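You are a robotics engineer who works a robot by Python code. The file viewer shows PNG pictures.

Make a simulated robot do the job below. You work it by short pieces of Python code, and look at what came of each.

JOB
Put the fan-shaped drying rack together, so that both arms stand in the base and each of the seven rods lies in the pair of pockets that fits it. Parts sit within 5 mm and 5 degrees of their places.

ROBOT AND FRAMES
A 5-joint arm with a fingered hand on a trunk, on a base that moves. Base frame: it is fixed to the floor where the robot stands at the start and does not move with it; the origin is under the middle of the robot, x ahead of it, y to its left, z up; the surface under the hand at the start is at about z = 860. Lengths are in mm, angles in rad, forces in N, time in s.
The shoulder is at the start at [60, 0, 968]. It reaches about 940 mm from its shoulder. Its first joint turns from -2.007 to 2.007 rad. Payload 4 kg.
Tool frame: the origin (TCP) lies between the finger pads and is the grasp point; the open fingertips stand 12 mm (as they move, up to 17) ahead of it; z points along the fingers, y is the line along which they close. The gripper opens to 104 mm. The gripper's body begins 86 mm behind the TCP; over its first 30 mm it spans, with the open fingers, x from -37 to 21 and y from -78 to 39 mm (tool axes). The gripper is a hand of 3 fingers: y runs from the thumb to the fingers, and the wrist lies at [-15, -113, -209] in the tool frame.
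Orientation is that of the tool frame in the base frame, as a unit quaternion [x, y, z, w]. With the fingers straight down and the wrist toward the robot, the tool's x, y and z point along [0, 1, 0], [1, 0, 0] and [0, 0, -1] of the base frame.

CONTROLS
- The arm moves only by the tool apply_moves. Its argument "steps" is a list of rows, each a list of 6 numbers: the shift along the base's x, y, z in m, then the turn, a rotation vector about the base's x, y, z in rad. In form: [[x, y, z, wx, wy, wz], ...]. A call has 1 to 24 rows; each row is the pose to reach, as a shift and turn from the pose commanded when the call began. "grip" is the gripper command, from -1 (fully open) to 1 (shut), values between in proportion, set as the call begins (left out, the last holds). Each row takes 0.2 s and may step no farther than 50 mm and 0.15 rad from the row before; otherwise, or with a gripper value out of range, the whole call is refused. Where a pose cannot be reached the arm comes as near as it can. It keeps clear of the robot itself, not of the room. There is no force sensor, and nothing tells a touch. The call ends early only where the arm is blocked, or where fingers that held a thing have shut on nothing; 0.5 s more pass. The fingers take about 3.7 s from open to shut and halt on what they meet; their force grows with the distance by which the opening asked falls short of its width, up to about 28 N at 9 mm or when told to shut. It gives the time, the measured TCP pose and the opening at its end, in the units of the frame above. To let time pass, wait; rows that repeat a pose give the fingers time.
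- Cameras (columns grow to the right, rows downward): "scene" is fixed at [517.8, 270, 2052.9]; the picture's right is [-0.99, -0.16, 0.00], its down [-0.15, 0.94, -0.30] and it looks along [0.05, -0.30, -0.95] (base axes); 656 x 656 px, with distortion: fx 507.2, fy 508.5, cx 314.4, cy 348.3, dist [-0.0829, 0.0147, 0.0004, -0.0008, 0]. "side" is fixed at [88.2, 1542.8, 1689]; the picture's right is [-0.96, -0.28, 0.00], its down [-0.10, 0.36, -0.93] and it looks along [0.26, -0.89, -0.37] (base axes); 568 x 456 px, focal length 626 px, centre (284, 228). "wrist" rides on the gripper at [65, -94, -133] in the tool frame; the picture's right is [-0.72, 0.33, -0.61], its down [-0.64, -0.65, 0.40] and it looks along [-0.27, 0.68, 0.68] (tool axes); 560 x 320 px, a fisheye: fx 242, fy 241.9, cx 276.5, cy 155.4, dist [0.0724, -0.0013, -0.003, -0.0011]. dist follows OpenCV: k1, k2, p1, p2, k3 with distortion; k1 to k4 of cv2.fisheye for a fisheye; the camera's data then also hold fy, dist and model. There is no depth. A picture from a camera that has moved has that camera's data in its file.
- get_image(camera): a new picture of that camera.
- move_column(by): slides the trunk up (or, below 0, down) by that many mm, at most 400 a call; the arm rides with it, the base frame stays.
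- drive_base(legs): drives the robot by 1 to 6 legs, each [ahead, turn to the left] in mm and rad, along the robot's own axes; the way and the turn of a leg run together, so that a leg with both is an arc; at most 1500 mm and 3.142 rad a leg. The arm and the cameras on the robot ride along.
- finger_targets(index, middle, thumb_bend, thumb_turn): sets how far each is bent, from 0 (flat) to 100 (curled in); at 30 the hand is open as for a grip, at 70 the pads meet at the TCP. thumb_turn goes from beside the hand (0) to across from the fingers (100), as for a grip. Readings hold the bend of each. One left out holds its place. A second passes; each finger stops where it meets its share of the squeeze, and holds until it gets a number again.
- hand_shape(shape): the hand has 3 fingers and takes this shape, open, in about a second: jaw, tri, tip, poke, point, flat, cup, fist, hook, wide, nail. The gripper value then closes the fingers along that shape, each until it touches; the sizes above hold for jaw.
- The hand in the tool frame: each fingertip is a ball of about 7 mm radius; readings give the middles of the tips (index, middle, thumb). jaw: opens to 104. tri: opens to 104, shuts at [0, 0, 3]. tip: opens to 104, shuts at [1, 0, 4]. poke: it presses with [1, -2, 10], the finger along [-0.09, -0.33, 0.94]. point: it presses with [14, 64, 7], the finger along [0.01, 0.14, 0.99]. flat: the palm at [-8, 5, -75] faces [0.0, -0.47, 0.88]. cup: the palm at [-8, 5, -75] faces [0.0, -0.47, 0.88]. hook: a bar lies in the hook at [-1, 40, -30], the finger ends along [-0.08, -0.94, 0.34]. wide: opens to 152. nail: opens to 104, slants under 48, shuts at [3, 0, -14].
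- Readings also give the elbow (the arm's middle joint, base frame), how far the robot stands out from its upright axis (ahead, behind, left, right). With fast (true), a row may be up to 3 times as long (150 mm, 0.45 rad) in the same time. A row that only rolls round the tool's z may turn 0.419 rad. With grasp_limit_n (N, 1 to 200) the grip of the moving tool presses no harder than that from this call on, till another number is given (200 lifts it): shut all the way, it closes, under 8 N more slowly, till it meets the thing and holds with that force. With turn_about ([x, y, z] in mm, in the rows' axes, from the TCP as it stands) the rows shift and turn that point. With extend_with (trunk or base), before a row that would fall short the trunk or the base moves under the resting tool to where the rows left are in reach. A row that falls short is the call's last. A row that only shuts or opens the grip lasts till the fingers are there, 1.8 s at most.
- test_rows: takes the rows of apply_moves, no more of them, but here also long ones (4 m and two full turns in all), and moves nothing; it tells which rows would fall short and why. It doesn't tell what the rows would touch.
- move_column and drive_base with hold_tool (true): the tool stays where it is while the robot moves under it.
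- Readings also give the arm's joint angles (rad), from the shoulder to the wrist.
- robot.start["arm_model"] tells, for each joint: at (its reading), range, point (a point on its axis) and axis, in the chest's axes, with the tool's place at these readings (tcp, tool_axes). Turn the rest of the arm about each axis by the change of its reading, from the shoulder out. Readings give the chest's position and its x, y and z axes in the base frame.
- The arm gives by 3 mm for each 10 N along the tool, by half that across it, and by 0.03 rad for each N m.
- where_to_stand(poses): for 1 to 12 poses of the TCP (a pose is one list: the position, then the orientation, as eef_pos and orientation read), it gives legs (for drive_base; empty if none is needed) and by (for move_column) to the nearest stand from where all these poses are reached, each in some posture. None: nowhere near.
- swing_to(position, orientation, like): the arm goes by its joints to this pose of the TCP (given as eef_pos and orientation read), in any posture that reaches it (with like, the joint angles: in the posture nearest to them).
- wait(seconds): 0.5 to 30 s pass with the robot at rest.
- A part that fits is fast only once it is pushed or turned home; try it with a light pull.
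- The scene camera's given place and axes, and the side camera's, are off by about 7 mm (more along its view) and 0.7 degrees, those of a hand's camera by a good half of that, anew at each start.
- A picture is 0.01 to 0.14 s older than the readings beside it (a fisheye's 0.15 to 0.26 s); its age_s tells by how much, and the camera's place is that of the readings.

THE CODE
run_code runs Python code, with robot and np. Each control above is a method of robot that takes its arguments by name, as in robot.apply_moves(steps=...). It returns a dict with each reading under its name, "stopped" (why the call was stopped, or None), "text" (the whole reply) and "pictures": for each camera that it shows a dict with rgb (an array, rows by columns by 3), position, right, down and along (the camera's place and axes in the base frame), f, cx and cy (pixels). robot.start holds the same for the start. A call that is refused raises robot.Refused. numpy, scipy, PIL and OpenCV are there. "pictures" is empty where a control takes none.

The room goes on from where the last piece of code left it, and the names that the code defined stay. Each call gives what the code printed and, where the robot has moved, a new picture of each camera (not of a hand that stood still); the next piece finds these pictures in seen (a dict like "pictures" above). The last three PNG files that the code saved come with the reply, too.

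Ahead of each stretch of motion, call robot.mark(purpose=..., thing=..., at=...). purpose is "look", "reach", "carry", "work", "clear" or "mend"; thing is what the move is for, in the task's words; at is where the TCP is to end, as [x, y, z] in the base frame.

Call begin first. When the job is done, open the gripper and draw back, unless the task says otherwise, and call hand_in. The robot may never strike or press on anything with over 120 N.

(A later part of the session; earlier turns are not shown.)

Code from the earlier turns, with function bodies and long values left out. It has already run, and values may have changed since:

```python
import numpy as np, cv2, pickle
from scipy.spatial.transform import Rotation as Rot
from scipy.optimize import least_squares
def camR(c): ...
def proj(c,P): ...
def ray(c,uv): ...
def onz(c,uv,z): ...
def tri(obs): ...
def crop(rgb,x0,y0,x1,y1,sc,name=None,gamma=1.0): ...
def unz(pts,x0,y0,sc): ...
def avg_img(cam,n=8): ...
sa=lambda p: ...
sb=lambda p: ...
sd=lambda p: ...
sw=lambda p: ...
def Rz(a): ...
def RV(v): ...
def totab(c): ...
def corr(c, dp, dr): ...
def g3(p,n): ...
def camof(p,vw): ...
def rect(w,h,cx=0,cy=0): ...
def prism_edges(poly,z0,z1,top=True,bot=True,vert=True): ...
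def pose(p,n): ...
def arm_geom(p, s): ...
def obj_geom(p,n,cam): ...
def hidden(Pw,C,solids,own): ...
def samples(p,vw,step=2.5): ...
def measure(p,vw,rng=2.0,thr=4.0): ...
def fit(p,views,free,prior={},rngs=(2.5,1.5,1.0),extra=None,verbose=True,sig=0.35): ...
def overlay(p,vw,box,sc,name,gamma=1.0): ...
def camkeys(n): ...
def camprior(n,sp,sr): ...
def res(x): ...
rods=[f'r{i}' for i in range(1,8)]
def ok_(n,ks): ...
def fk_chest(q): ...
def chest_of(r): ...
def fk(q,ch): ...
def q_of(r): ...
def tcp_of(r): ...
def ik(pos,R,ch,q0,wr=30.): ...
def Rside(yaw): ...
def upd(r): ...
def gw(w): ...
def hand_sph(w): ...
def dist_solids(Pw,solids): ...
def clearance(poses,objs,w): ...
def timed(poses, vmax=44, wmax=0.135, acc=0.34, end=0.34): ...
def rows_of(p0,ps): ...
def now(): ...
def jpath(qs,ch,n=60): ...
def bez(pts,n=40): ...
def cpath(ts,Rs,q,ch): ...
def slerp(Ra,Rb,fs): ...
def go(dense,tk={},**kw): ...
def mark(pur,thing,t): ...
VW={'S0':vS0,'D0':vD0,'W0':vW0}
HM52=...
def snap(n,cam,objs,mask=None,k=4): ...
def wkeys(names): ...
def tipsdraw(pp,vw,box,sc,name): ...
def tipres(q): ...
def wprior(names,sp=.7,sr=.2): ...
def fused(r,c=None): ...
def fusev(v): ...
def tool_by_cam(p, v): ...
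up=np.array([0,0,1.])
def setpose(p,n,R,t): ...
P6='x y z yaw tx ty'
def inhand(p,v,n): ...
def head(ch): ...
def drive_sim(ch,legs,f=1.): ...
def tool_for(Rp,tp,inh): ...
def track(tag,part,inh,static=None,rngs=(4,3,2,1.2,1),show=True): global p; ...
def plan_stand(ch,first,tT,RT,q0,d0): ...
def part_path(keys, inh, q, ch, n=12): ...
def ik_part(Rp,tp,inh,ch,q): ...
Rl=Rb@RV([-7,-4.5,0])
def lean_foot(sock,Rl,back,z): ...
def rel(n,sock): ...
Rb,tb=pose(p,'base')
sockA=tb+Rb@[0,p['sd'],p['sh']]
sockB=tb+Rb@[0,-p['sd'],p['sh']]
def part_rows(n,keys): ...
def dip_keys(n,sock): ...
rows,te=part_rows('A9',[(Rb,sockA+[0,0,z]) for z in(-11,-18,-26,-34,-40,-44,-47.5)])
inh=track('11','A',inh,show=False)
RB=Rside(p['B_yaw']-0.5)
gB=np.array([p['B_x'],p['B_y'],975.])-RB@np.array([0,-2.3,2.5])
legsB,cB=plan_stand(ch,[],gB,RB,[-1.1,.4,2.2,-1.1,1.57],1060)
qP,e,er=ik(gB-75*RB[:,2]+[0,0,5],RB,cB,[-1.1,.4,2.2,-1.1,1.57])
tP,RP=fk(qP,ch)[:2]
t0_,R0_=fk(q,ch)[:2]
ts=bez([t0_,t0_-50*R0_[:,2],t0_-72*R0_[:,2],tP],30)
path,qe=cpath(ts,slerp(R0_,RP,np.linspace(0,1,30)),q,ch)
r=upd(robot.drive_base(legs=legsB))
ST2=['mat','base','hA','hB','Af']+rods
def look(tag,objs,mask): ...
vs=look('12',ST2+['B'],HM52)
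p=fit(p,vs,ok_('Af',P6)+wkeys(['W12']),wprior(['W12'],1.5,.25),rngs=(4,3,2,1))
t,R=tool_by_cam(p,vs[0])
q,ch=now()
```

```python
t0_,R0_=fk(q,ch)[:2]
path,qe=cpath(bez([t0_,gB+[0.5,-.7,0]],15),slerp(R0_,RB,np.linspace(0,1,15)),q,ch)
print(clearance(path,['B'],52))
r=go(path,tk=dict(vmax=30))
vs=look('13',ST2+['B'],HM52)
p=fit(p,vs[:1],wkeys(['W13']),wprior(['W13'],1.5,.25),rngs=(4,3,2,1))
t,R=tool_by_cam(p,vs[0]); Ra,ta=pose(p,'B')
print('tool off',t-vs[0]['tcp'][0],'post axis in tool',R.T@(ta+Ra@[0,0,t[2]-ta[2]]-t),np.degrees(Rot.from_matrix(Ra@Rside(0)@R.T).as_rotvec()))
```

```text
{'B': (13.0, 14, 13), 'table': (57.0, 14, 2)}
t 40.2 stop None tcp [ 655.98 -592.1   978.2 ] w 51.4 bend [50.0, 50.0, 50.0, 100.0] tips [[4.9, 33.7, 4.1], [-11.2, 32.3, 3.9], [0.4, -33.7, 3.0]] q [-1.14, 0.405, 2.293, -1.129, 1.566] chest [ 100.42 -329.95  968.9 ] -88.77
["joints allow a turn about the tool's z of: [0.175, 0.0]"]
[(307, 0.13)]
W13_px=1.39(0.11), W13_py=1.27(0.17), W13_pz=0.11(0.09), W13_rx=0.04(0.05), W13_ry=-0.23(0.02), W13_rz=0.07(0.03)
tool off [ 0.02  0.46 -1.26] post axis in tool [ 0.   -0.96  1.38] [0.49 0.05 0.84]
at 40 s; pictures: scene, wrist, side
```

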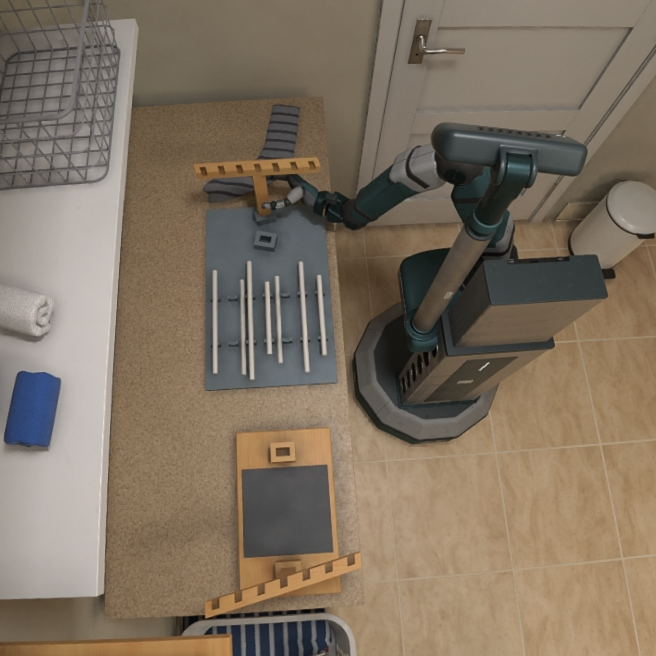

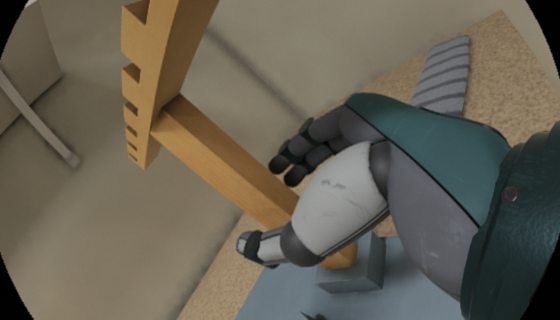

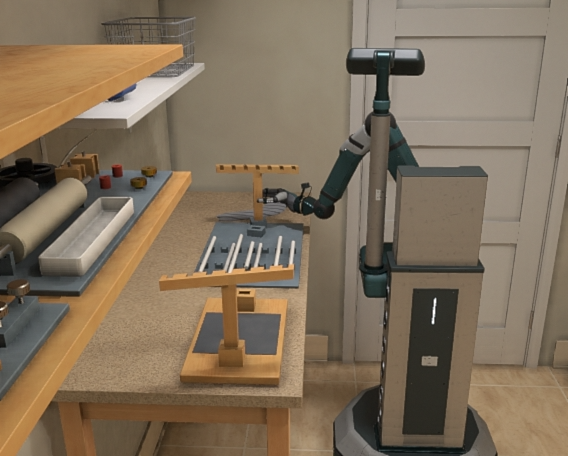

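```python
inh=(R.T@Ra,R.T@(ta-t)); inh0=inh
r=upd(robot.apply_moves(steps=[[0,0,0,0,0,0]],grip=1))
assert r['width']>4
D=RV([.7,0,-3]); inh=(D@inh0[0],D@inh0[1]+[0,-1.5,0])
q,ch=now(); t0_,R0_=fk(q,ch)[:2]
tT,RT=tool_for(Rb,sockB,inh)
legs,c2=plan_stand(ch,[],tT,RT,[-.8,.4,2,-.8,1.6],-790)
qT,e,er=ik(tT+[0,-25,42],RT,c2,[-.8,.4,2,-.8,1.6]); tE,RE=fk(qT,ch)[:2]; print(legs,tE)
ts=np.r_[bez([t0_,t0_+32*up],10)[:-1],bez([t0_+32*up,t0_+100*up,tE],30)]
path,qe=cpath(ts,[R0_]*9+slerp(R0_,RE,np.linspace(0,1,30)**2),q,ch)
mark('carry','second arm of the rack',tT-[0,0,43])
r=go(path,tk=dict(acc=.15))
STATIC=ST2
inh=track('14','B',inh,rngs=(8,6,4,3,2,1.2,1))
```

```text
t 42.5 stop None tcp [ 656.27 -592.17  978.  ] w 9.3 bend [68.0, 67.0, 63.0, 100.0] tips [[5.9, 9.5, 4.4], [-11.4, 11.2, 3.5], [-0.4, -16.6, 2.3]] q [-1.14, 0.405, 2.293, -1.129, 1.566] chest [ 100.54 -329.87  968.9 ] -88.77
["joints allow a turn about the tool's z of: [0.175, 0.0]"]
[[-807.1202788692273, 0]] [ 644.9  -796.01 1078.76]
t 45.0 stop None tcp [ 645.69 -796.03 1076.9 ] w 8.9 bend [67.0, 67.0, 63.0, 100.0] tips [[5.2, 10.0, 4.7], [-10.5, 11.7, 3.6], [-1.1, -16.1, 3.2]] q [-0.857, 0.349, 1.943, -0.693, 1.607] chest [ 100.64 -329.9   968.9 ] -88.77
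["joints allow a turn about the tool's z of: [0.175, -0.175]"]
[(253, 0.15), (1149, 0.1), (737, 0.15)]
B14_x=646.73(0.22), B14_y=-789.13(0.62), B14_z=970.23(0.33), B14_yaw=-0.54(0.12), B14_tx=2.51(0.14), B14_ty=0.23(0.07), W14_px=2.16(0.48), W14_py=0.37(0.31), W14_pz=-0.40(0.44), W14_rx=0.10(0.12), W14_ry=0.15(0.13), W14_rz=0.09(0.12)
in hand: foot [-106.21   -1.91    2.2 ] turn (tool axes) [ 2.31 -0.32 -0.21] tool off [-1.76 -0.38 -1.83] [ 0.06  0.01 -0.19]
at 45 s; pictures: scene, wrist, side, a.png
```

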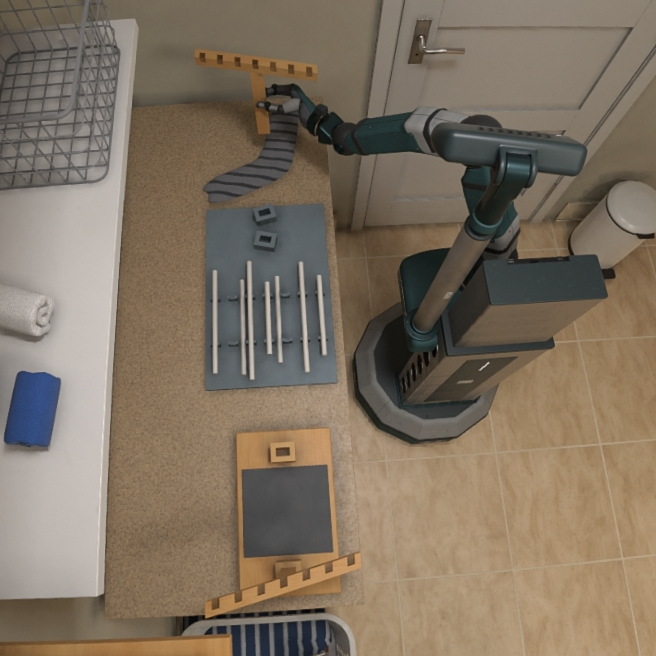

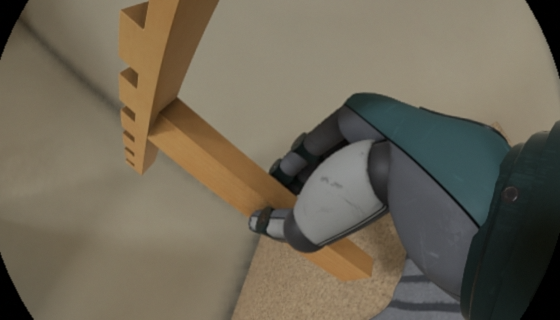

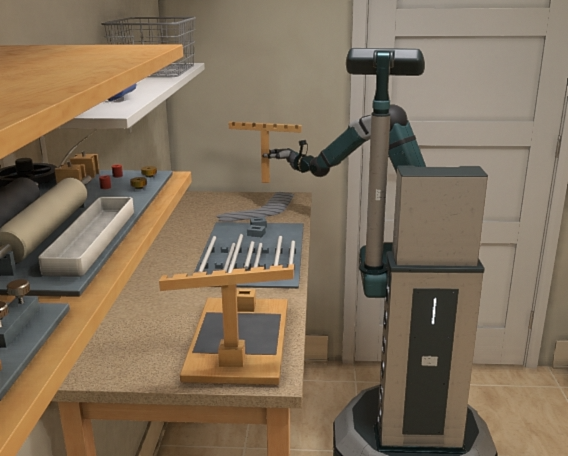

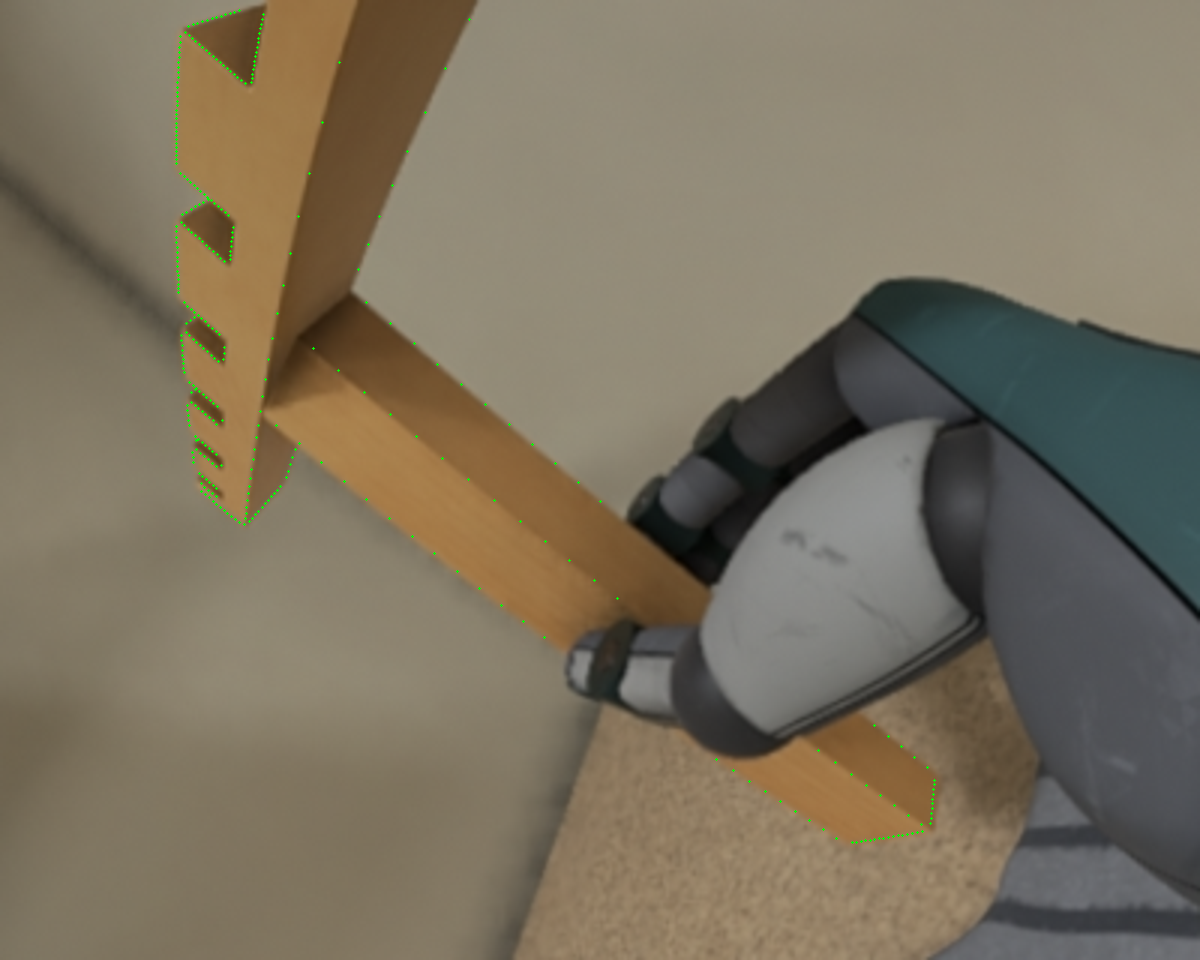

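```python
q,ch=now(); tT,RT=tool_for(Rb,sockB,inh)
legs,c2=plan_stand(ch,[],tT,RT,[-.8,.4,2,-.8,1.6],-790); legs[0][0]*=1.004; print(legs,fk(q,c2)[0],clearance([fk(q,c2)[:2],(tT-[0,0,45],RT)],ST2,10))
r=upd(robot.drive_base(legs=legs))
inh=track('15','B',inh,show=False)
q,ch=now(); t0_,R0_=fk(q,ch)[:2]; cur=(R0_@inh[0],t0_+R0_@inh[1])
print(ik_part(Rb,sockB,inh,ch,q)); rel('B15',sockB)
```

```text
[[-820.8339035882885, 0]] [ 628.06   21.34 1077.06] {'base': (42.2, 1, 9)}
t 49.2 stop None tcp [ 628.8    22.82 1077.3 ] w 8.9 bend [67.0, 67.0, 63.0, 100.0] tips [[5.2, 10.0, 4.7], [-10.5, 11.7, 3.6], [-1.1, -16.1, 3.2]] q [-0.855, 0.349, 1.944, -0.693, 1.609] chest [ 81.25 485.62 968.  ] -88.38
[(404, 0.12), (977, 0.11), (690, 0.16)]
B15_x=629.86(0.12), B15_y=29.47(0.17), B15_z=972.46(0.12), B15_yaw=-0.36(0.05), B15_tx=2.14(0.04), B15_ty=-0.10(0.04), W15_px=0.35(0.22), W15_py=-0.64(0.18), W15_pz=-1.28(0.16), W15_rx=0.14(0.04), W15_ry=-0.13(0.03), W15_rz=0.17(0.04)
in hand: foot [-106.43   -1.86    1.45] turn (tool axes) [ 2.11 -0.29 -0.52] tool off [-1.18  0.17  1.11] [-0.03 -0.25 -0.08]
(array([-0.87,  0.41,  2.01, -0.85,  1.58]), np.float64(0.0013877050469508594))
foot rel [ 0.9  -8.88 41.04] rot [ 2.14 -0.1  -0.8 ]
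corners [array([ 1.03, -8.68, 41.35]), array([ 1.03, -9.09, 41.4 ]), array([ 0.78, -8.66, 40.68]), array([ 0.78, -9.08, 40.72])]
at 49 s; pictures: scene, wrist, side
```

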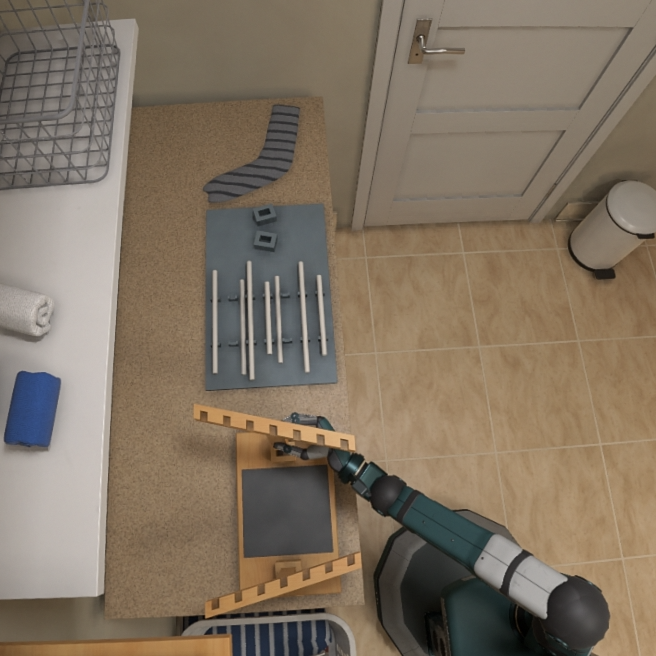

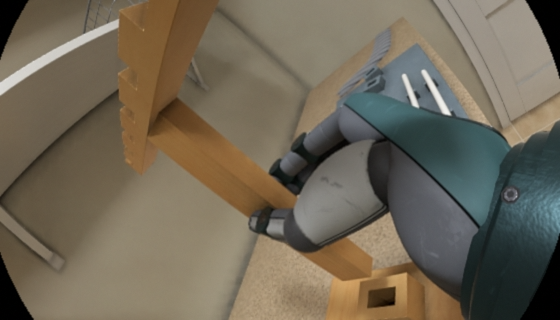

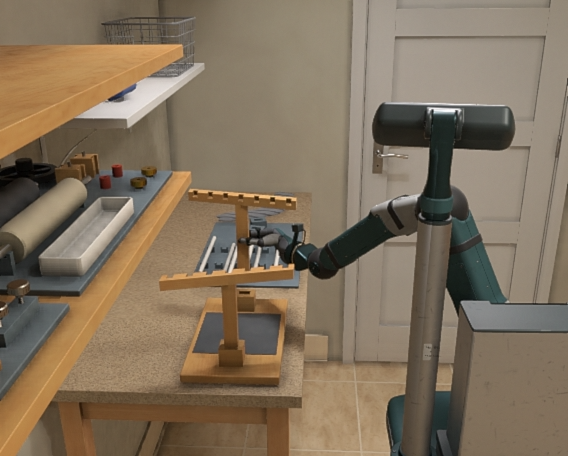

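```python
path,qe=part_path([cur,(Rl,lean_foot(sockB,Rl,1.5,4))],inh,q,ch); print(clearance(path,STATIC,10))
r=go(path,tk=dict(vmax=25,wmax=.09,end=.3))
inh=track('16','B',inh,show=False); rel('B16',sockB)
overlay(p,VW['W16'],(295,215,415,315),8,'b.png');
```

```text
yaw err 0.12; {}
t 50.8 stop None tcp [ 618.17   44.79 1044.1 ] w 8.8 bend [67.0, 67.0, 63.0, 100.0] tips [[5.2, 10.0, 4.7], [-10.5, 11.7, 3.6], [-1.1, -16.1, 3.2]] q [-0.874, 0.447, 2.046, -1.058, 1.536] chest [ 79.64 483.93 967.7 ] -88.4
["joints allow a turn about the tool's z of: [0.175, -0.175]"]
[(432, 0.15), (948, 0.11), (648, 0.15)]
B16_x=629.58(0.13), B16_y=34.44(0.12), B16_z=939.38(0.10), B16_yaw=0.50(0.05), B16_tx=-7.46(0.03), B16_ty=-5.41(0.04), W16_px=-1.20(0.22), W16_py=-1.50(0.18), W16_pz=-0.48(0.12), W16_rx=0.01(0.05), W16_ry=0.00(0.04), W16_rz=0.20(0.04)
in hand: foot [-107.     -0.87    2.3 ] turn (tool axes) [ 2.02  0.38 -1.22] tool off [-0.35 -0.02  2.04] [ 0.13 -0.14 -0.03]
foot rel [ 0.66 -3.91  7.96] rot [-7.5  -5.35  0.05]
corners [array([ 0.77, -4.09,  5.39]), array([ 0.64, -3.88,  8.18]), array([ 0.68, -3.94,  7.74]), array([ 0.55, -3.73, 10.52])]
at 51 s; pictures: scene, wrist, side, b.png
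```

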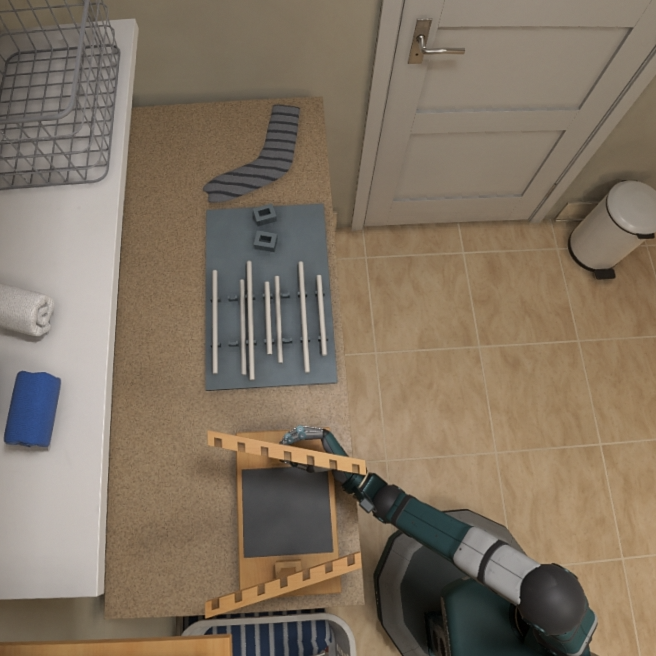

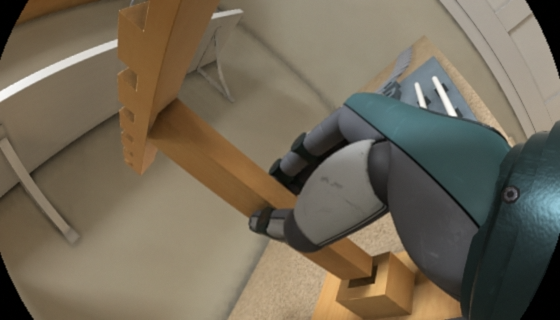

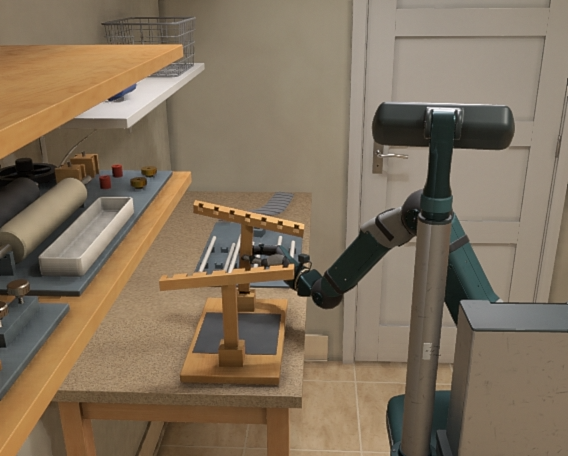

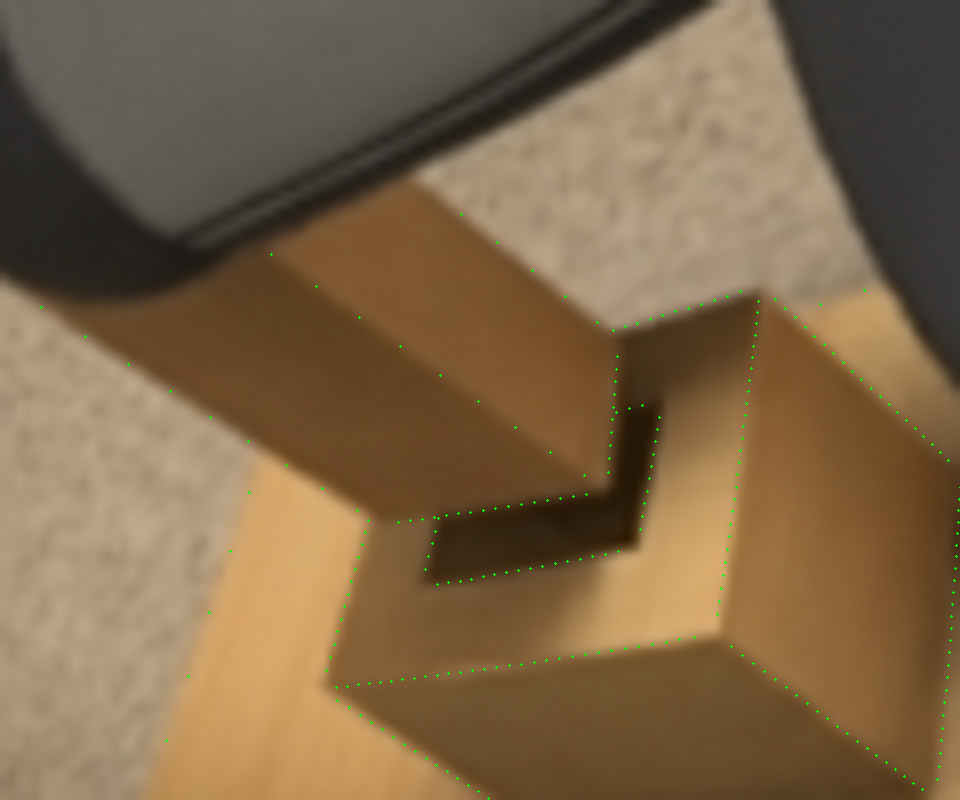

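```python
def dip_keys(n,sock):
    w=np.degrees(Rot.from_matrix(Rb.T@pose(p,n)[0]).as_rotvec()); keys=[]
    for f,b,z in [(1,1.3,3.5),(1,1.0,1),(1,.7,-1),(.95,-.3,-1.8),(.72,-.7,-2.6),(.45,-.7,-3.4),(.2,-.5,-4.8),(0,-.1,-8)]:
        Rk=Rb@RV(w*f); keys.append((Rk,lean_foot(sock,Rk,b,z)))
    return keys
rows,te=part_rows('B16',dip_keys('B16',sockB))
r=upd(robot.apply_moves(steps=rows))
inh=track('17','B',inh,show=False); rel('B17',sockB)
```

```text
yaw err 0.08916103120178706 end [ 627.34   35.07 1029.21]
t 53.5 stop None tcp [ 628.74   35.75 1027.8 ] w 8.9 bend [68.0, 67.0, 63.0, 100.0] tips [[5.2, 10.0, 4.7], [-12.3, 11.4, 3.8], [-1.1, -16.1, 3.2]] q [-0.874, 0.424, 2.005, -0.841, 1.574] chest [ 79.64 483.93 967.7 ] -88.4
["joints allow a turn about the tool's z of: [0.175, -0.175]"]
[(509, 0.14), (946, 0.11), (650, 0.16)]
B17_x=628.75(0.17), B17_y=38.37(0.16), B17_z=923.26(0.10), B17_yaw=0.24(0.05), B17_tx=-0.46(0.04), B17_ty=0.91(0.05), W17_px=-1.64(0.20), W17_py=-1.83(0.14), W17_pz=0.19(0.10), W17_rx=-0.08(0.03), W17_ry=0.11(0.03), W17_rz=0.20(0.03)
in hand: foot [-107.08   -0.54    1.04] turn (tool axes) [ 1.59 -0.31 -1.52] tool off [ 0.33 -0.73  2.01] [ 0.23 -0.05 -0.07]
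foot rel [-0.14  0.03 -8.16] rot [-0.45  0.92 -0.2 ]
corners [array([-0.1 ,  0.08, -7.99]), array([-0.11, -0.02, -8.47]), array([-0.16,  0.08, -7.85]), array([-0.17, -0.02, -8.33])]
at 53 s; pictures: scene, wrist, side
```

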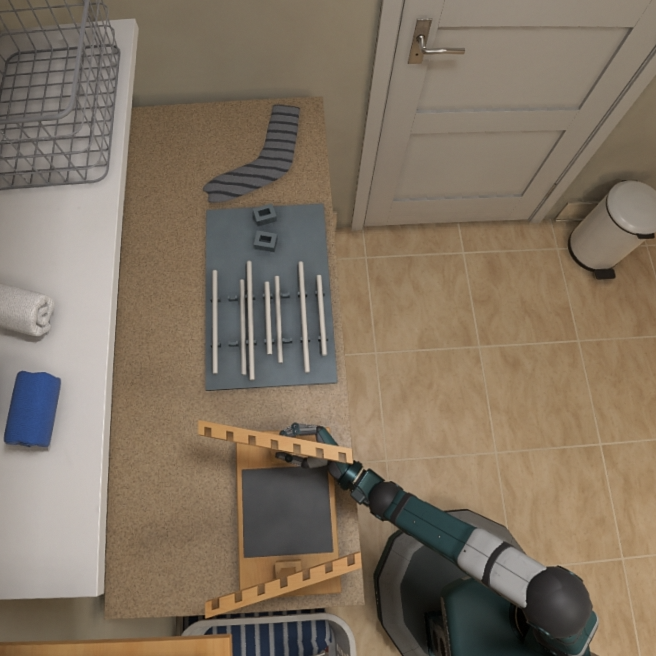

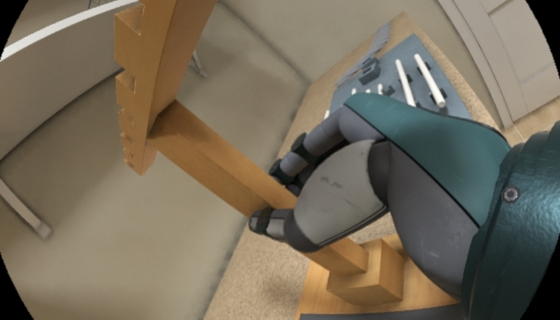

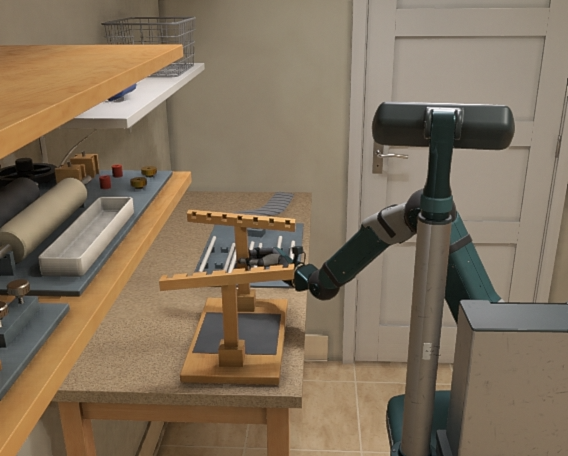

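```python
rows,te=part_rows('B17',[(Rb,sockB+[0,0,z]) for z in(-12,-19,-27,-35,-41,-45,-48.5)])
mark('work','second arm of the rack',te)
r=upd(robot.apply_moves(steps=rows))
inh=track('18','B',inh,show=False); rel('B18',sockB)
```

```text
yaw err -0.33117475474138425 end [627.2   34.89 987.42]
t 55.2 stop None tcp [627.72  34.85 992.5 ] w 8.9 bend [67.0, 67.0, 63.0, 100.0] tips [[5.2, 10.0, 4.7], [-11.2, 10.9, 3.9], [0.8, -16.1, 3.3]] q [-0.873, 0.513, 2.016, -0.953, 1.593] chest [ 79.22 483.   968.2 ] -88.4
["joints allow a turn about the tool's z of: [0.175, -0.175]"]
[(552, 0.15), (941, 0.11), (643, 0.17)]
B18_x=629.06(0.17), B18_y=38.76(0.23), B18_z=888.05(0.10), B18_yaw=0.36(0.05), B18_tx=-0.12(0.06), B18_ty=-0.18(0.05), W18_px=-2.72(0.17), W18_py=-2.07(0.14), W18_pz=-1.10(0.10), W18_rx=-0.22(0.03), W18_ry=0.40(0.03), W18_rz=0.01(0.03)
in hand: foot [-106.44   -0.29    1.71] turn (tool axes) [ 1.86 -0.16 -1.65] tool off [-0.46  0.37  2.35] [ 0.32  0.32 -0.09]
foot rel [  0.17   0.41 -43.37] rot [-0.13 -0.18 -0.08]
corners [array([  0.19,   0.43, -43.44]), array([  0.19,   0.39, -43.34]), array([  0.16,   0.43, -43.4 ]), array([  0.16,   0.39, -43.3 ])]
at 55 s; pictures: scene, wrist, side
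```

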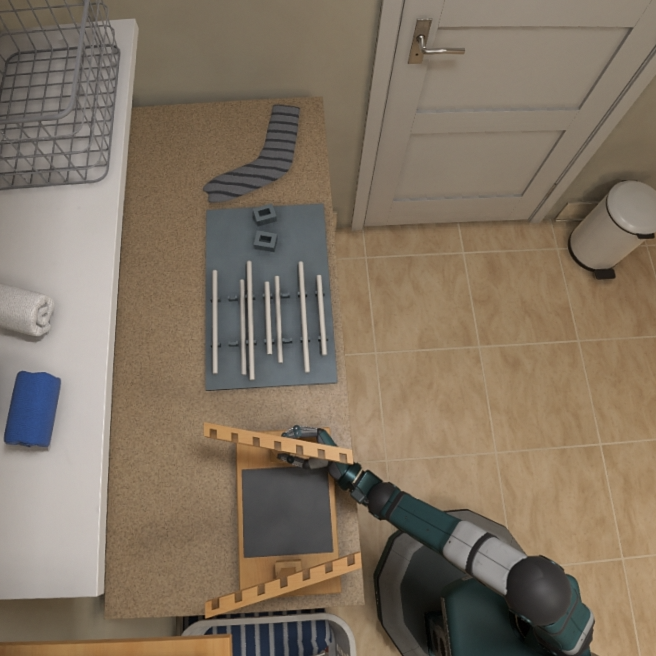

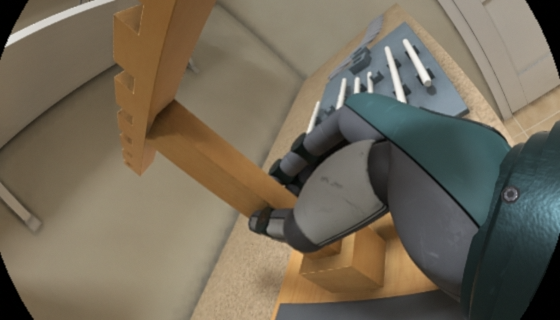

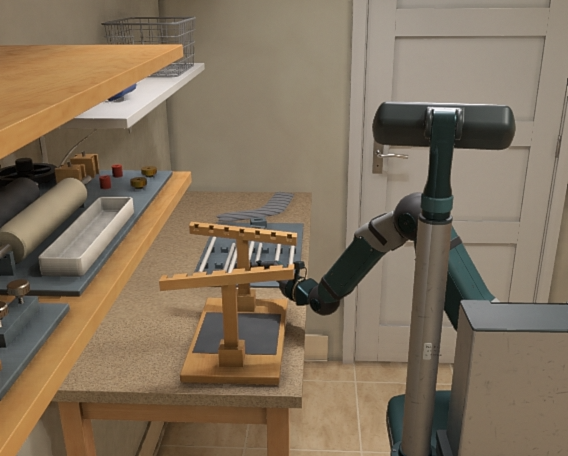

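```python
setpose(p,'Bf',*pose(p,'B18')); RACK=['mat','base','hA','hB','Af','Bf']
def Rdown(yaw,pitch=0): return Rz(yaw)@RV([0,pitch,0])@np.array([[0,1.,0],[1,0,0],[0,0,-1]]).T   # pitch>0: fingers point back toward the robot
slot={'r4':-3,'r7':-2,'r5':-1,'r2':0,'r1':1,'r6':2,'r3':3}
for us,zs in((225,1290),(240,1290),(250,1240),(260,1200),(240,1330)):
    c=(np.array([us-60,-312.,zs]),np.eye(3)); print(us,zs)
    for n in('r4','r7','r5','r3','r2','r1','r6'):
        a=ik(g3(p,n+'_'),Rdown(.43,10 if n=='r7' else 0),c,[0,1,2,-.5,0])
        fl=n=='r3'
        b=[ik(np.array([628+40*slot[n],163.3,z]),Rdown(.43+180*fl,37),c,[-.8,1.1,.9,1.1,-2.3 if fl else .8]) for z in(1103,1150)]
        print('  ',n,a[0],np.abs(a[1]).max().round(1),np.abs(a[2]).max().round(1),'|',b[0][0],b[1][0],np.abs(b[1][1]).max().round(1),np.abs(b[1][2]).max().round(1))
```

```text
225 1290
   r4 [-0.    0.96  2.24 -0.7  -0.  ] 0.0 0.1 | [-0.97  0.72  1.48  0.93  0.96] [-0.97  0.66  1.46  1.03  0.96] 0.0 0.0
   r7 [-0.    0.93  2.52 -0.78 -0.01] 0.0 0.1 | [-0.91  0.79  1.37  0.99  0.9 ] [-0.91  0.73  1.34  1.08  0.9 ] 0.0 0.0
   r5 [-0.    1.    2.29 -0.79 -0.  ] 0.0 0.1 | [-0.86  0.86  1.22  1.05  0.85] [-0.86  0.81  1.19  1.14  0.85] 0.0 0.0
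   r3 [-0.    0.97  2.11 -0.58 -0.  ] 0.0 0.1 | [-0.79  1.27  0.45  1.42 -2.36] [-0.79  1.31  0.25  1.58 -2.36] 0.0 0.0
   r2 [-0.03  1.02  2.02 -0.55  0.02] 0.0 0.7 | [-0.81  0.96  1.05  1.13  0.8 ] [-0.81  0.9   1.01  1.22  0.8 ] 0.0 0.0
   r1 [-0.    1.04  1.81 -0.36 -0.  ] 0.0 0.1 | [-0.77  1.08  0.82  1.24  0.76] [-0.77  1.03  0.77  1.33  0.76] 0.0 0.0
   r6 [-0.    0.98  2.47 -0.96 -0.  ] 0.0 0.1 | [-0.73  1.3   0.4   1.45  0.72] [-0.73  1.32  0.21  1.6   0.72] 0.0 0.3
240 1290
   r4 [-0.    0.96  2.28 -0.74 -0.  ] 0.0 0.1 | [-0.99  0.7   1.52  0.91  0.98] [-0.99  0.63  1.5   1.01  0.98] 0.0 0.0
   r7 [-0.    0.94  2.56 -0.83 -0.01] 0.0 0.1 | [-0.93  0.76  1.41  0.97  0.92] [-0.93  0.7   1.38  1.06  0.92] 0.0 0.0
   r5 [-0.    1.    2.33 -0.83 -0.  ] 0.0 0.1 | [-0.88  0.83  1.28  1.03  0.87] [-0.88  0.77  1.25  1.12  0.87] 0.0 0.0
   r3 [-0.    0.97  2.15 -0.62 -0.  ] 0.0 0.1 | [-0.8   1.18  0.64  1.33 -2.35] [-0.8   1.14  0.56  1.43 -2.35] 0.0 0.0
   r2 [-0.03  1.02  2.07 -0.59  0.02] 0.0 0.7 | [-0.83  0.92  1.12  1.1   0.82] [-0.83  0.86  1.09  1.19  0.82] 0.0 0.0
   r1 [-0.    1.03  1.87 -0.4  -0.  ] 0.0 0.1 | [-0.78  1.03  0.92  1.2   0.77] [-0.78  0.98  0.88  1.29  0.77] 0.0 0.0
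   r6 [-0.    1.    2.51 -1.01 -0.  ] 0.0 0.1 | [-0.74  1.19  0.62  1.34  0.73] [-0.74  1.16  0.54  1.45  0.73] 0.0 0.0
250 1240
   r4 [-0.    0.78  2.39 -0.68 -0.  ] 0.0 0.1 | [-1.    0.61  1.52  1.01  1.  ] [-1.    0.56  1.47  1.11  1.  ] 0.0 0.0
   r7 [-0.    0.68  2.57 -0.38 -0.02] 0.8 11.1 | [-0.94  0.68  1.41  1.05  0.94] [-0.94  0.62  1.36  1.16  0.94] 0.0 0.0
   r5 [-0.    0.83  2.44 -0.77 -0.  ] 0.0 0.1 | [-0.89  0.75  1.28  1.11  0.88] [-0.89  0.7   1.23  1.21  0.88] 0.0 0.0
   r3 [-0.    0.8   2.26 -0.57 -0.  ] 0.0 0.1 | [-0.81  1.09  0.66  1.39 -2.33] [-0.81  1.09  0.53  1.52 -2.33] 0.0 0.0
   r2 [-0.03  0.86  2.18 -0.54  0.02] 0.0 0.7 | [-0.84  0.84  1.13  1.18  0.83] [-0.84  0.79  1.07  1.28  0.83] 0.0 0.0
   r1 [-0.01  0.88  1.97 -0.35 -0.  ] 0.0 0.1 | [-0.79  0.94  0.93  1.27  0.79] [-0.79  0.91  0.86  1.37  0.79] 0.0 0.0
   r6 [-0.    0.73  2.57 -0.64 -0.01] 0.8 8.7 | [-0.75  1.1   0.64  1.4   0.74] [-0.75  1.1   0.51  1.53  0.74] 0.0 0.0
260 1200
   r4 [-0.    0.63  2.47 -0.61 -0.  ] 0.0 0.1 | [-1.02  0.55  1.5   1.09  1.01] [-1.02  0.5   1.44  1.2   1.01] 0.0 0.0
   r7 [-0.    0.51  2.57 -0.11 -0.02] 1.1 17.2 | [-0.96  0.61  1.4   1.13  0.95] [-0.96  0.57  1.33  1.24  0.95] 0.0 0.0
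   r5 [-0.    0.67  2.53 -0.71 -0.  ] 0.0 0.1 | [-0.9   0.69  1.27  1.18  0.9 ] [-0.9   0.65  1.2   1.29  0.9 ] 0.0 0.0
   r3 [-0.    0.66  2.34 -0.5  -0.  ] 0.0 0.1 | [-0.83  1.03  0.65  1.46 -2.32] [-0.83  1.06  0.47  1.61 -2.32] 0.0 0.0
   r2 [-0.03  0.72  2.26 -0.48  0.02] 0.0 0.7 | [-0.85  0.78  1.12  1.25  0.84] [-0.85  0.75  1.04  1.36  0.84] 0.0 0.0
   r1 [-0.01  0.76  2.05 -0.31 -0.  ] 0.0 0.1 | [-0.8   0.88  0.93  1.33  0.8 ] [-0.8   0.87  0.83  1.45  0.8 ] 0.0 0.0
   r6 [-0.01  0.53  2.57 -0.32 -0.02] 1.2 16.1 | [-0.76  1.04  0.65  1.46  0.75] [-0.76  1.07  0.46  1.62  0.75] 0.0 0.0
240 1330
   r4 [-0.    1.09  2.21 -0.8  -0.  ] 0.0 0.1 | [-0.99  0.77  1.53  0.84  0.98] [-0.99  0.69  1.52  0.93  0.98] 0.0 0.0
   r7 [-0.    1.09  2.47 -0.89 -0.01] 0.0 0.1 | [-0.93  0.83  1.42  0.89  0.92] [-0.93  0.75  1.41  0.98  0.92] 0.0 0.0
   r5 [-0.    1.14  2.24 -0.88 -0.  ] 0.0 0.1 | [-0.88  0.9   1.29  0.95  0.87] [-0.88  0.83  1.28  1.04  0.87] 0.0 0.0
   r3 [-0.    1.09  2.08 -0.67 -0.  ] 0.0 0.1 | [-0.8   1.22  0.66  1.26 -2.35] [-0.8   1.17  0.63  1.34 -2.35] 0.0 0.0
   r2 [-0.03  1.13  1.99 -0.63  0.02] 0.0 0.7 | [-0.83  0.98  1.13  1.03  0.82] [-0.83  0.91  1.12  1.11  0.82] 0.0 0.0
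   r1 [-0.    1.14  1.8  -0.44 -0.  ] 0.0 0.1 | [-0.78  1.08  0.93  1.13  0.77] [-0.78  1.02  0.91  1.21  0.77] 0.0 0.0
   r6 [-0.    1.14  2.42 -1.07 -0.  ] 0.0 0.1 | [-0.74  1.23  0.64  1.27  0.73] [-0.74  1.18  0.61  1.35  0.73] 0.0 0.0
at 55 s; pictures: none, as the robot has not moved
```

```python
tR=np.array([455,10,995.])
mark('clear','second arm of the rack',tR)
r=upd(robot.apply_moves(steps=[[0,0,z/1000,0,0,0] for z in (2.5,4,4.7,5.2)],grip=gw(48)))
q,ch=now(); t0_,R0_=fk(q,ch)[:2]
ts=bez([t0_,t0_-80*R0_[:,2],tR],25)
path,qe=cpath(ts,[R0_]*25,q,ch); cl=clearance(path,RACK,48); print(qe,cl)
cl2=clearance([(path[-1][0]+[0,0,z],path[-1][1]) for z in np.linspace(0,330,34)],RACK,48); print(cl2)
assert all(v[0]>6 for v in cl.values()) and all(v[0]>15 for v in cl2.values())
r=go(path)
```

```text
t 56.4 stop None tcp [626.17  35.71 993.4 ] w 48.2 bend [52.0, 52.0, 52.0, 100.0] tips [[5.8, 30.9, 4.7], [-10.9, 31.3, 4.5], [0.2, -33.3, 3.0]] q [-0.873, 0.503, 2.019, -0.937, 1.595] chest [ 79.69 482.79 967.9 ] -88.39
["joints allow a turn about the tool's z of: [0.175, -0.175]"]
[-0.64  0.28  2.4  -1.1   1.6 ] {'base': (43.6, 1, 9), 'Bf': (10.6, 0, 13)}
{'Bf': (24.2, 11, 13)}
t 58.1 stop None tcp [454.25  10.18 993.7 ] w 48.3 bend [52.0, 52.0, 50.0, 100.0] tips [[5.8, 30.9, 4.7], [-10.9, 31.3, 4.5], [0.2, -33.3, 3.0]] q [-0.646, 0.281, 2.405, -1.103, 1.597] chest [ 79.2  481.98 967.6 ] -88.39
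["joints allow a turn about the tool's z of: [0.175, -0.175]"]
at 58 s; pictures: scene, wrist, side
```

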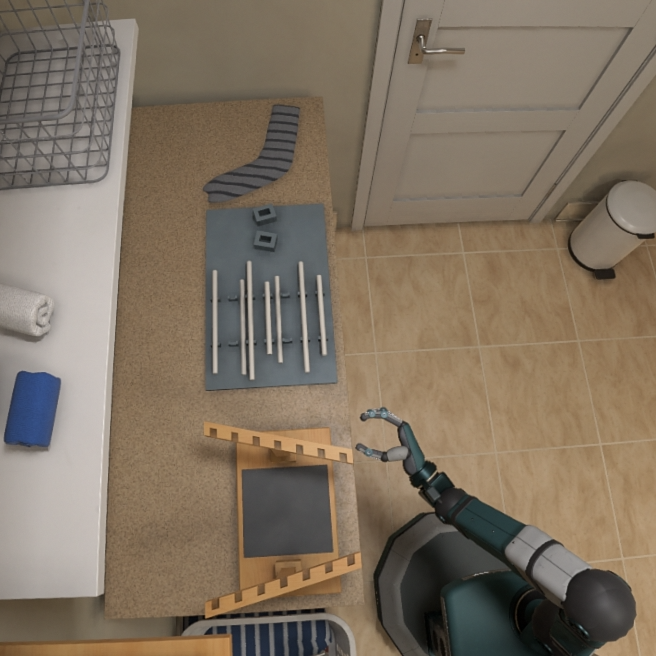

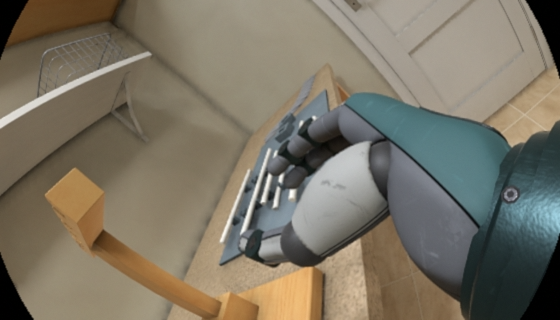

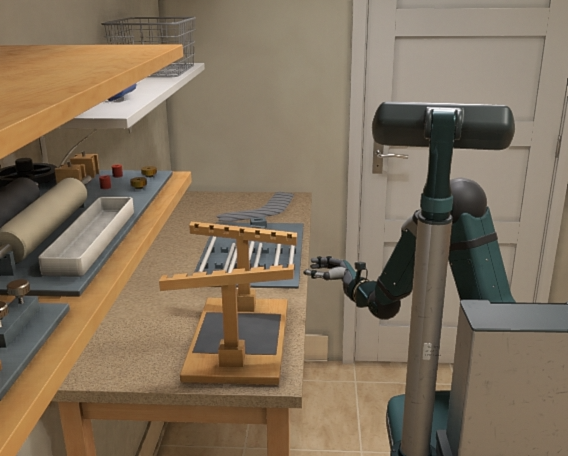

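```python
q,ch=now()
hf=-10.; da=np.radians(hf-head(ch))
def f(x):
    c=drive_sim(ch,[[x[0],0],[x[1],da]]); return (c[0]+c[1][:,0]*60)[:2]-[237,-315]
x=least_squares(f,[650,130]).x; legs=[[float(x[0]),0],[float(x[1]),float(da)]]; print(legs)
chu=(ch[0]+[0,0,332],ch[1]); ps=[fk(q,drive_sim(chu,legs[:1],f_))[:2] for f_ in np.linspace(0,1,20)]+[fk(q,drive_sim(drive_sim(chu,legs[:1]),legs[1:],f_))[:2] for f_ in np.linspace(0,1,20)]
cl=clearance(ps,RACK,48); print(cl,ps[-1][0]); assert not cl
mark('reach','shortest rod',g3(p,'r4_'))
r=upd(robot.move_column(by=332))
r=upd(robot.drive_base(legs=legs))
q,ch=now()
for n in slot: print(n,ik(g3(p,n+'_'),Rdown(.43),ch,[0,1,2,-.5,0]))
```

```text
[[695.0493827679394, 0], [131.255767217947, 1.3682364017978648]]
{} [ 715.51  -32.12 1325.85]
t 62.6 stop None tcp [ 454.96   11.97 1326.3 ] w 48.3 bend [52.0, 52.0, 50.0, 100.0] tips [[5.8, 30.9, 4.7], [-10.9, 31.3, 4.5], [0.2, -33.3, 3.0]] q [-0.644, 0.283, 2.407, -1.105, 1.597] chest [  79.99  483.65 1301.1 ] -88.4
t 69.8 stop None tcp [ 717.8  -24.4 1327.1] w 48.3 bend [52.0, 52.0, 50.0, 100.0] tips [[5.8, 30.9, 4.7], [-10.9, 31.3, 4.5], [0.2, -33.3, 3.0]] q [-0.644, 0.281, 2.405, -1.103, 1.597] chest [ 181.48 -300.96 1301.  ] -9.64
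r4 (array([-0.17,  0.99,  2.27, -0.76, -0.  ]), array([-0.,  0., -0.]), array([-0.15, -0.  , -0.1 ]))
r7 (array([-0.17,  1.05,  2.57, -1.05, -0.01]), array([ 0.57,  0.03, -0.61]), array([-0.37,  4.09,  0.01]))
r5 (array([-0.17,  1.04,  2.31, -0.85, -0.01]), array([-0.  ,  0.01, -0.  ]), array([-0.18, -0.  , -0.13]))
r2 (array([-0.2 ,  1.05,  2.05, -0.6 ,  0.02]), array([ 0.  , -0.01,  0.  ]), array([0.65, 0.02, 0.45]))
r1 (array([-0.17,  1.06,  1.85, -0.41, -0.  ]), array([-0.,  0., -0.]), array([-0.12, -0.  , -0.09]))
r6 (array([-0.17,  1.04,  2.49, -1.03, -0.01]), array([-0.  ,  0.01, -0.  ]), array([-0.2 , -0.  , -0.13]))
r3 (array([-0.17,  1.  ,  2.14, -0.64, -0.  ]), array([-0.,  0., -0.]), array([-0.14, -0.  , -0.1 ]))
at 70 s; pictures: scene, wrist, side
```

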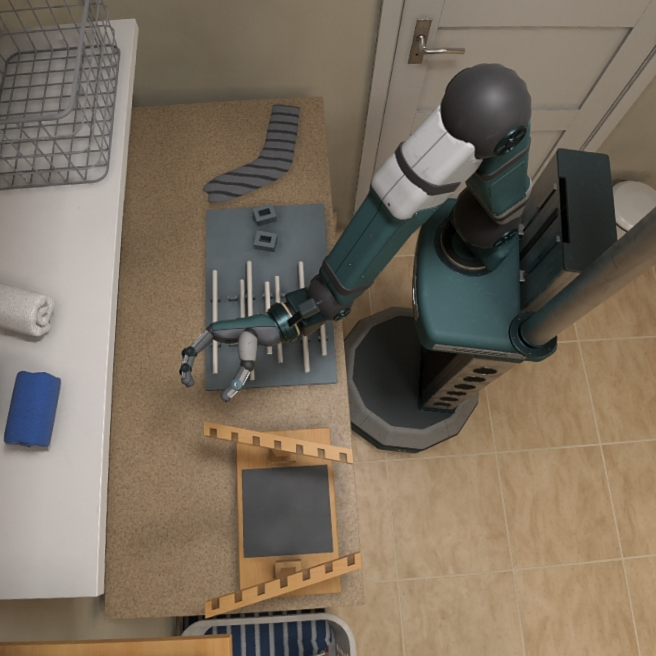

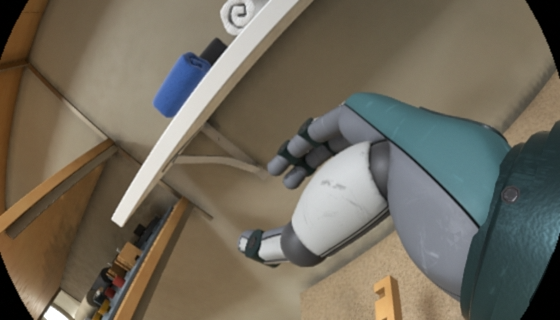

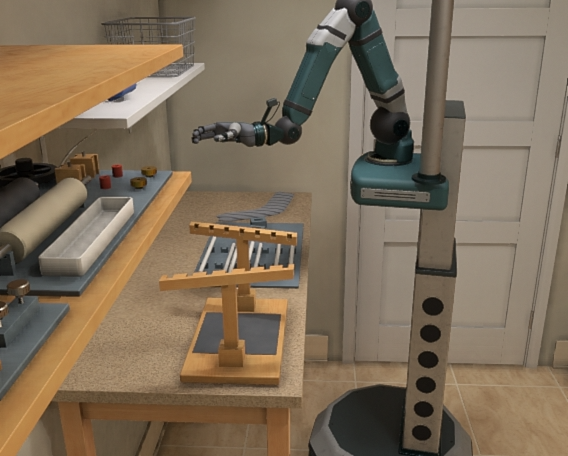

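```python
vs=look('19',RACK+rods,HM52)
def sockres(q):
    Rb,tb=pose(q,'base'); r=[]
    for n,s_ in(('Af',1),('Bf',-1)):
        Ra,ta=pose(q,n); r+=list((ta+Ra@[0,0,22]-tb-Rb@[0,s_*q['sd'],0])[:2]/.15)
    return r
p=fit(p,vs[1:],ok_('Af',P6)+ok_('Bf',P6)+ok_('base','x y yaw'),rngs=(2,1,1),extra=sockres)
def pocket(n,i):
    Ra,ta=pose(p,n); s_=1 if n[0]=='A' else -1; return ta+Ra@[i*p['pitch'],s_*(i*p['pitch']*p['slope']+p['pb']),p['H']-p['pd']+5]
for n,i in slot.items(): print(n,round(p['L'+n[1]],1),pocket('Af',i),pocket('Bf',i),np.linalg.norm(pocket('Af',i)-pocket('Bf',i)).round(1))
q,ch=now()
GZ=2.5
def grasp_pose(n,pitch=0,gz=GZ):
    # slide along the rod to where the hand can stand square to it
    Rg=Rdown(p[n+'_yaw'],pitch); Rr,tr=pose(p,n); q,ch=now(); sh=ch[0]+ch[1][:,0]*60
    t=tr-Rg@[0,-1.5,gz]; t=t+Rr[:,1]*((sh-t)@Rr[:,1]+15); return t,Rg
tg,Rg=grasp_pose('r4'); th=tg+[0,0,30]
qh=ik(th,Rg,ch,[0,1,2,-.5,0])[0]; qm=ik(tg+[0,0,200],Rg,ch,qh)[0]
path=jpath([q,qm*.8+q*.2,qh],ch); cl=clearance(path,RACK+rods,30); print(cl,len(timed(path,vmax=48,wmax=.145))); assert all(v[0]>10 for v in cl.values())
mark('reach','shortest rod',tg)
r=go(path,tk=dict(vmax=48,wmax=.145),grip=gw(19),grasp_limit_n=14)
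```

```text
[(802, 0.12), (733, 0.15)]
Af_x=627.09(0.14), Af_y=288.12(0.18), Af_z=888.39(0.10), Af_yaw=0.07(0.04), Af_tx=-0.02(0.05), Af_ty=-0.17(0.04), Bf_x=628.83(0.17), Bf_y=38.31(0.18), Bf_z=887.66(0.13), Bf_yaw=0.44(0.06), Bf_tx=0.18(0.06), Bf_ty=-0.19(0.05), base_x=627.89(0.06), base_y=163.20(0.07), base_yaw=0.41(0.04)
r4 186.7 [ 506.43  260.6  1102.45] [ 507.87   64.14 1101.75] 196.5
r7 207.1 [ 546.43  270.66 1102.57] [ 547.96   54.44 1101.85] 216.2
r5 227.1 [ 586.43  280.72 1102.69] [ 588.05   44.74 1101.96] 236.0
r2 246.1 [ 626.43  290.78 1102.81] [ 628.13   35.04 1102.06] 255.7
r1 267.0 [ 666.43  300.84 1102.92] [ 668.22   25.34 1102.17] 275.5
r6 287.4 [ 706.43  310.9  1103.04] [ 708.31   15.64 1102.27] 295.3
r3 307.7 [ 746.43  320.95 1103.16] [ 748.4     5.93 1102.37] 315.0
{'r3': (20.5, 59, 8), 'r4': (20.9, 59, 13), 'r5': (29.8, 59, 13), 'r2': (43.4, 59, 8), 'mat': (41.0, 59, 8), 'table': (49.2, 59, 8), 'r6': (59.2, 59, 13)} 15
t 73.7 stop None tcp [ 656.63 -292.62  920.2 ] w 17.4 bend [63.0, 63.0, 64.0, 100.0] tips [[6.3, 15.6, 4.1], [-11.4, 17.4, 2.8], [-0.2, -17.4, 2.9]] q [-0.173, 0.885, 2.314, -0.702, -0.002] chest [ 181.18 -300.89 1301.  ] -9.64
["joints allow a turn about the tool's z of: [0.0, 0.0]"]
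at 74 s; pictures: scene, wrist, side
```

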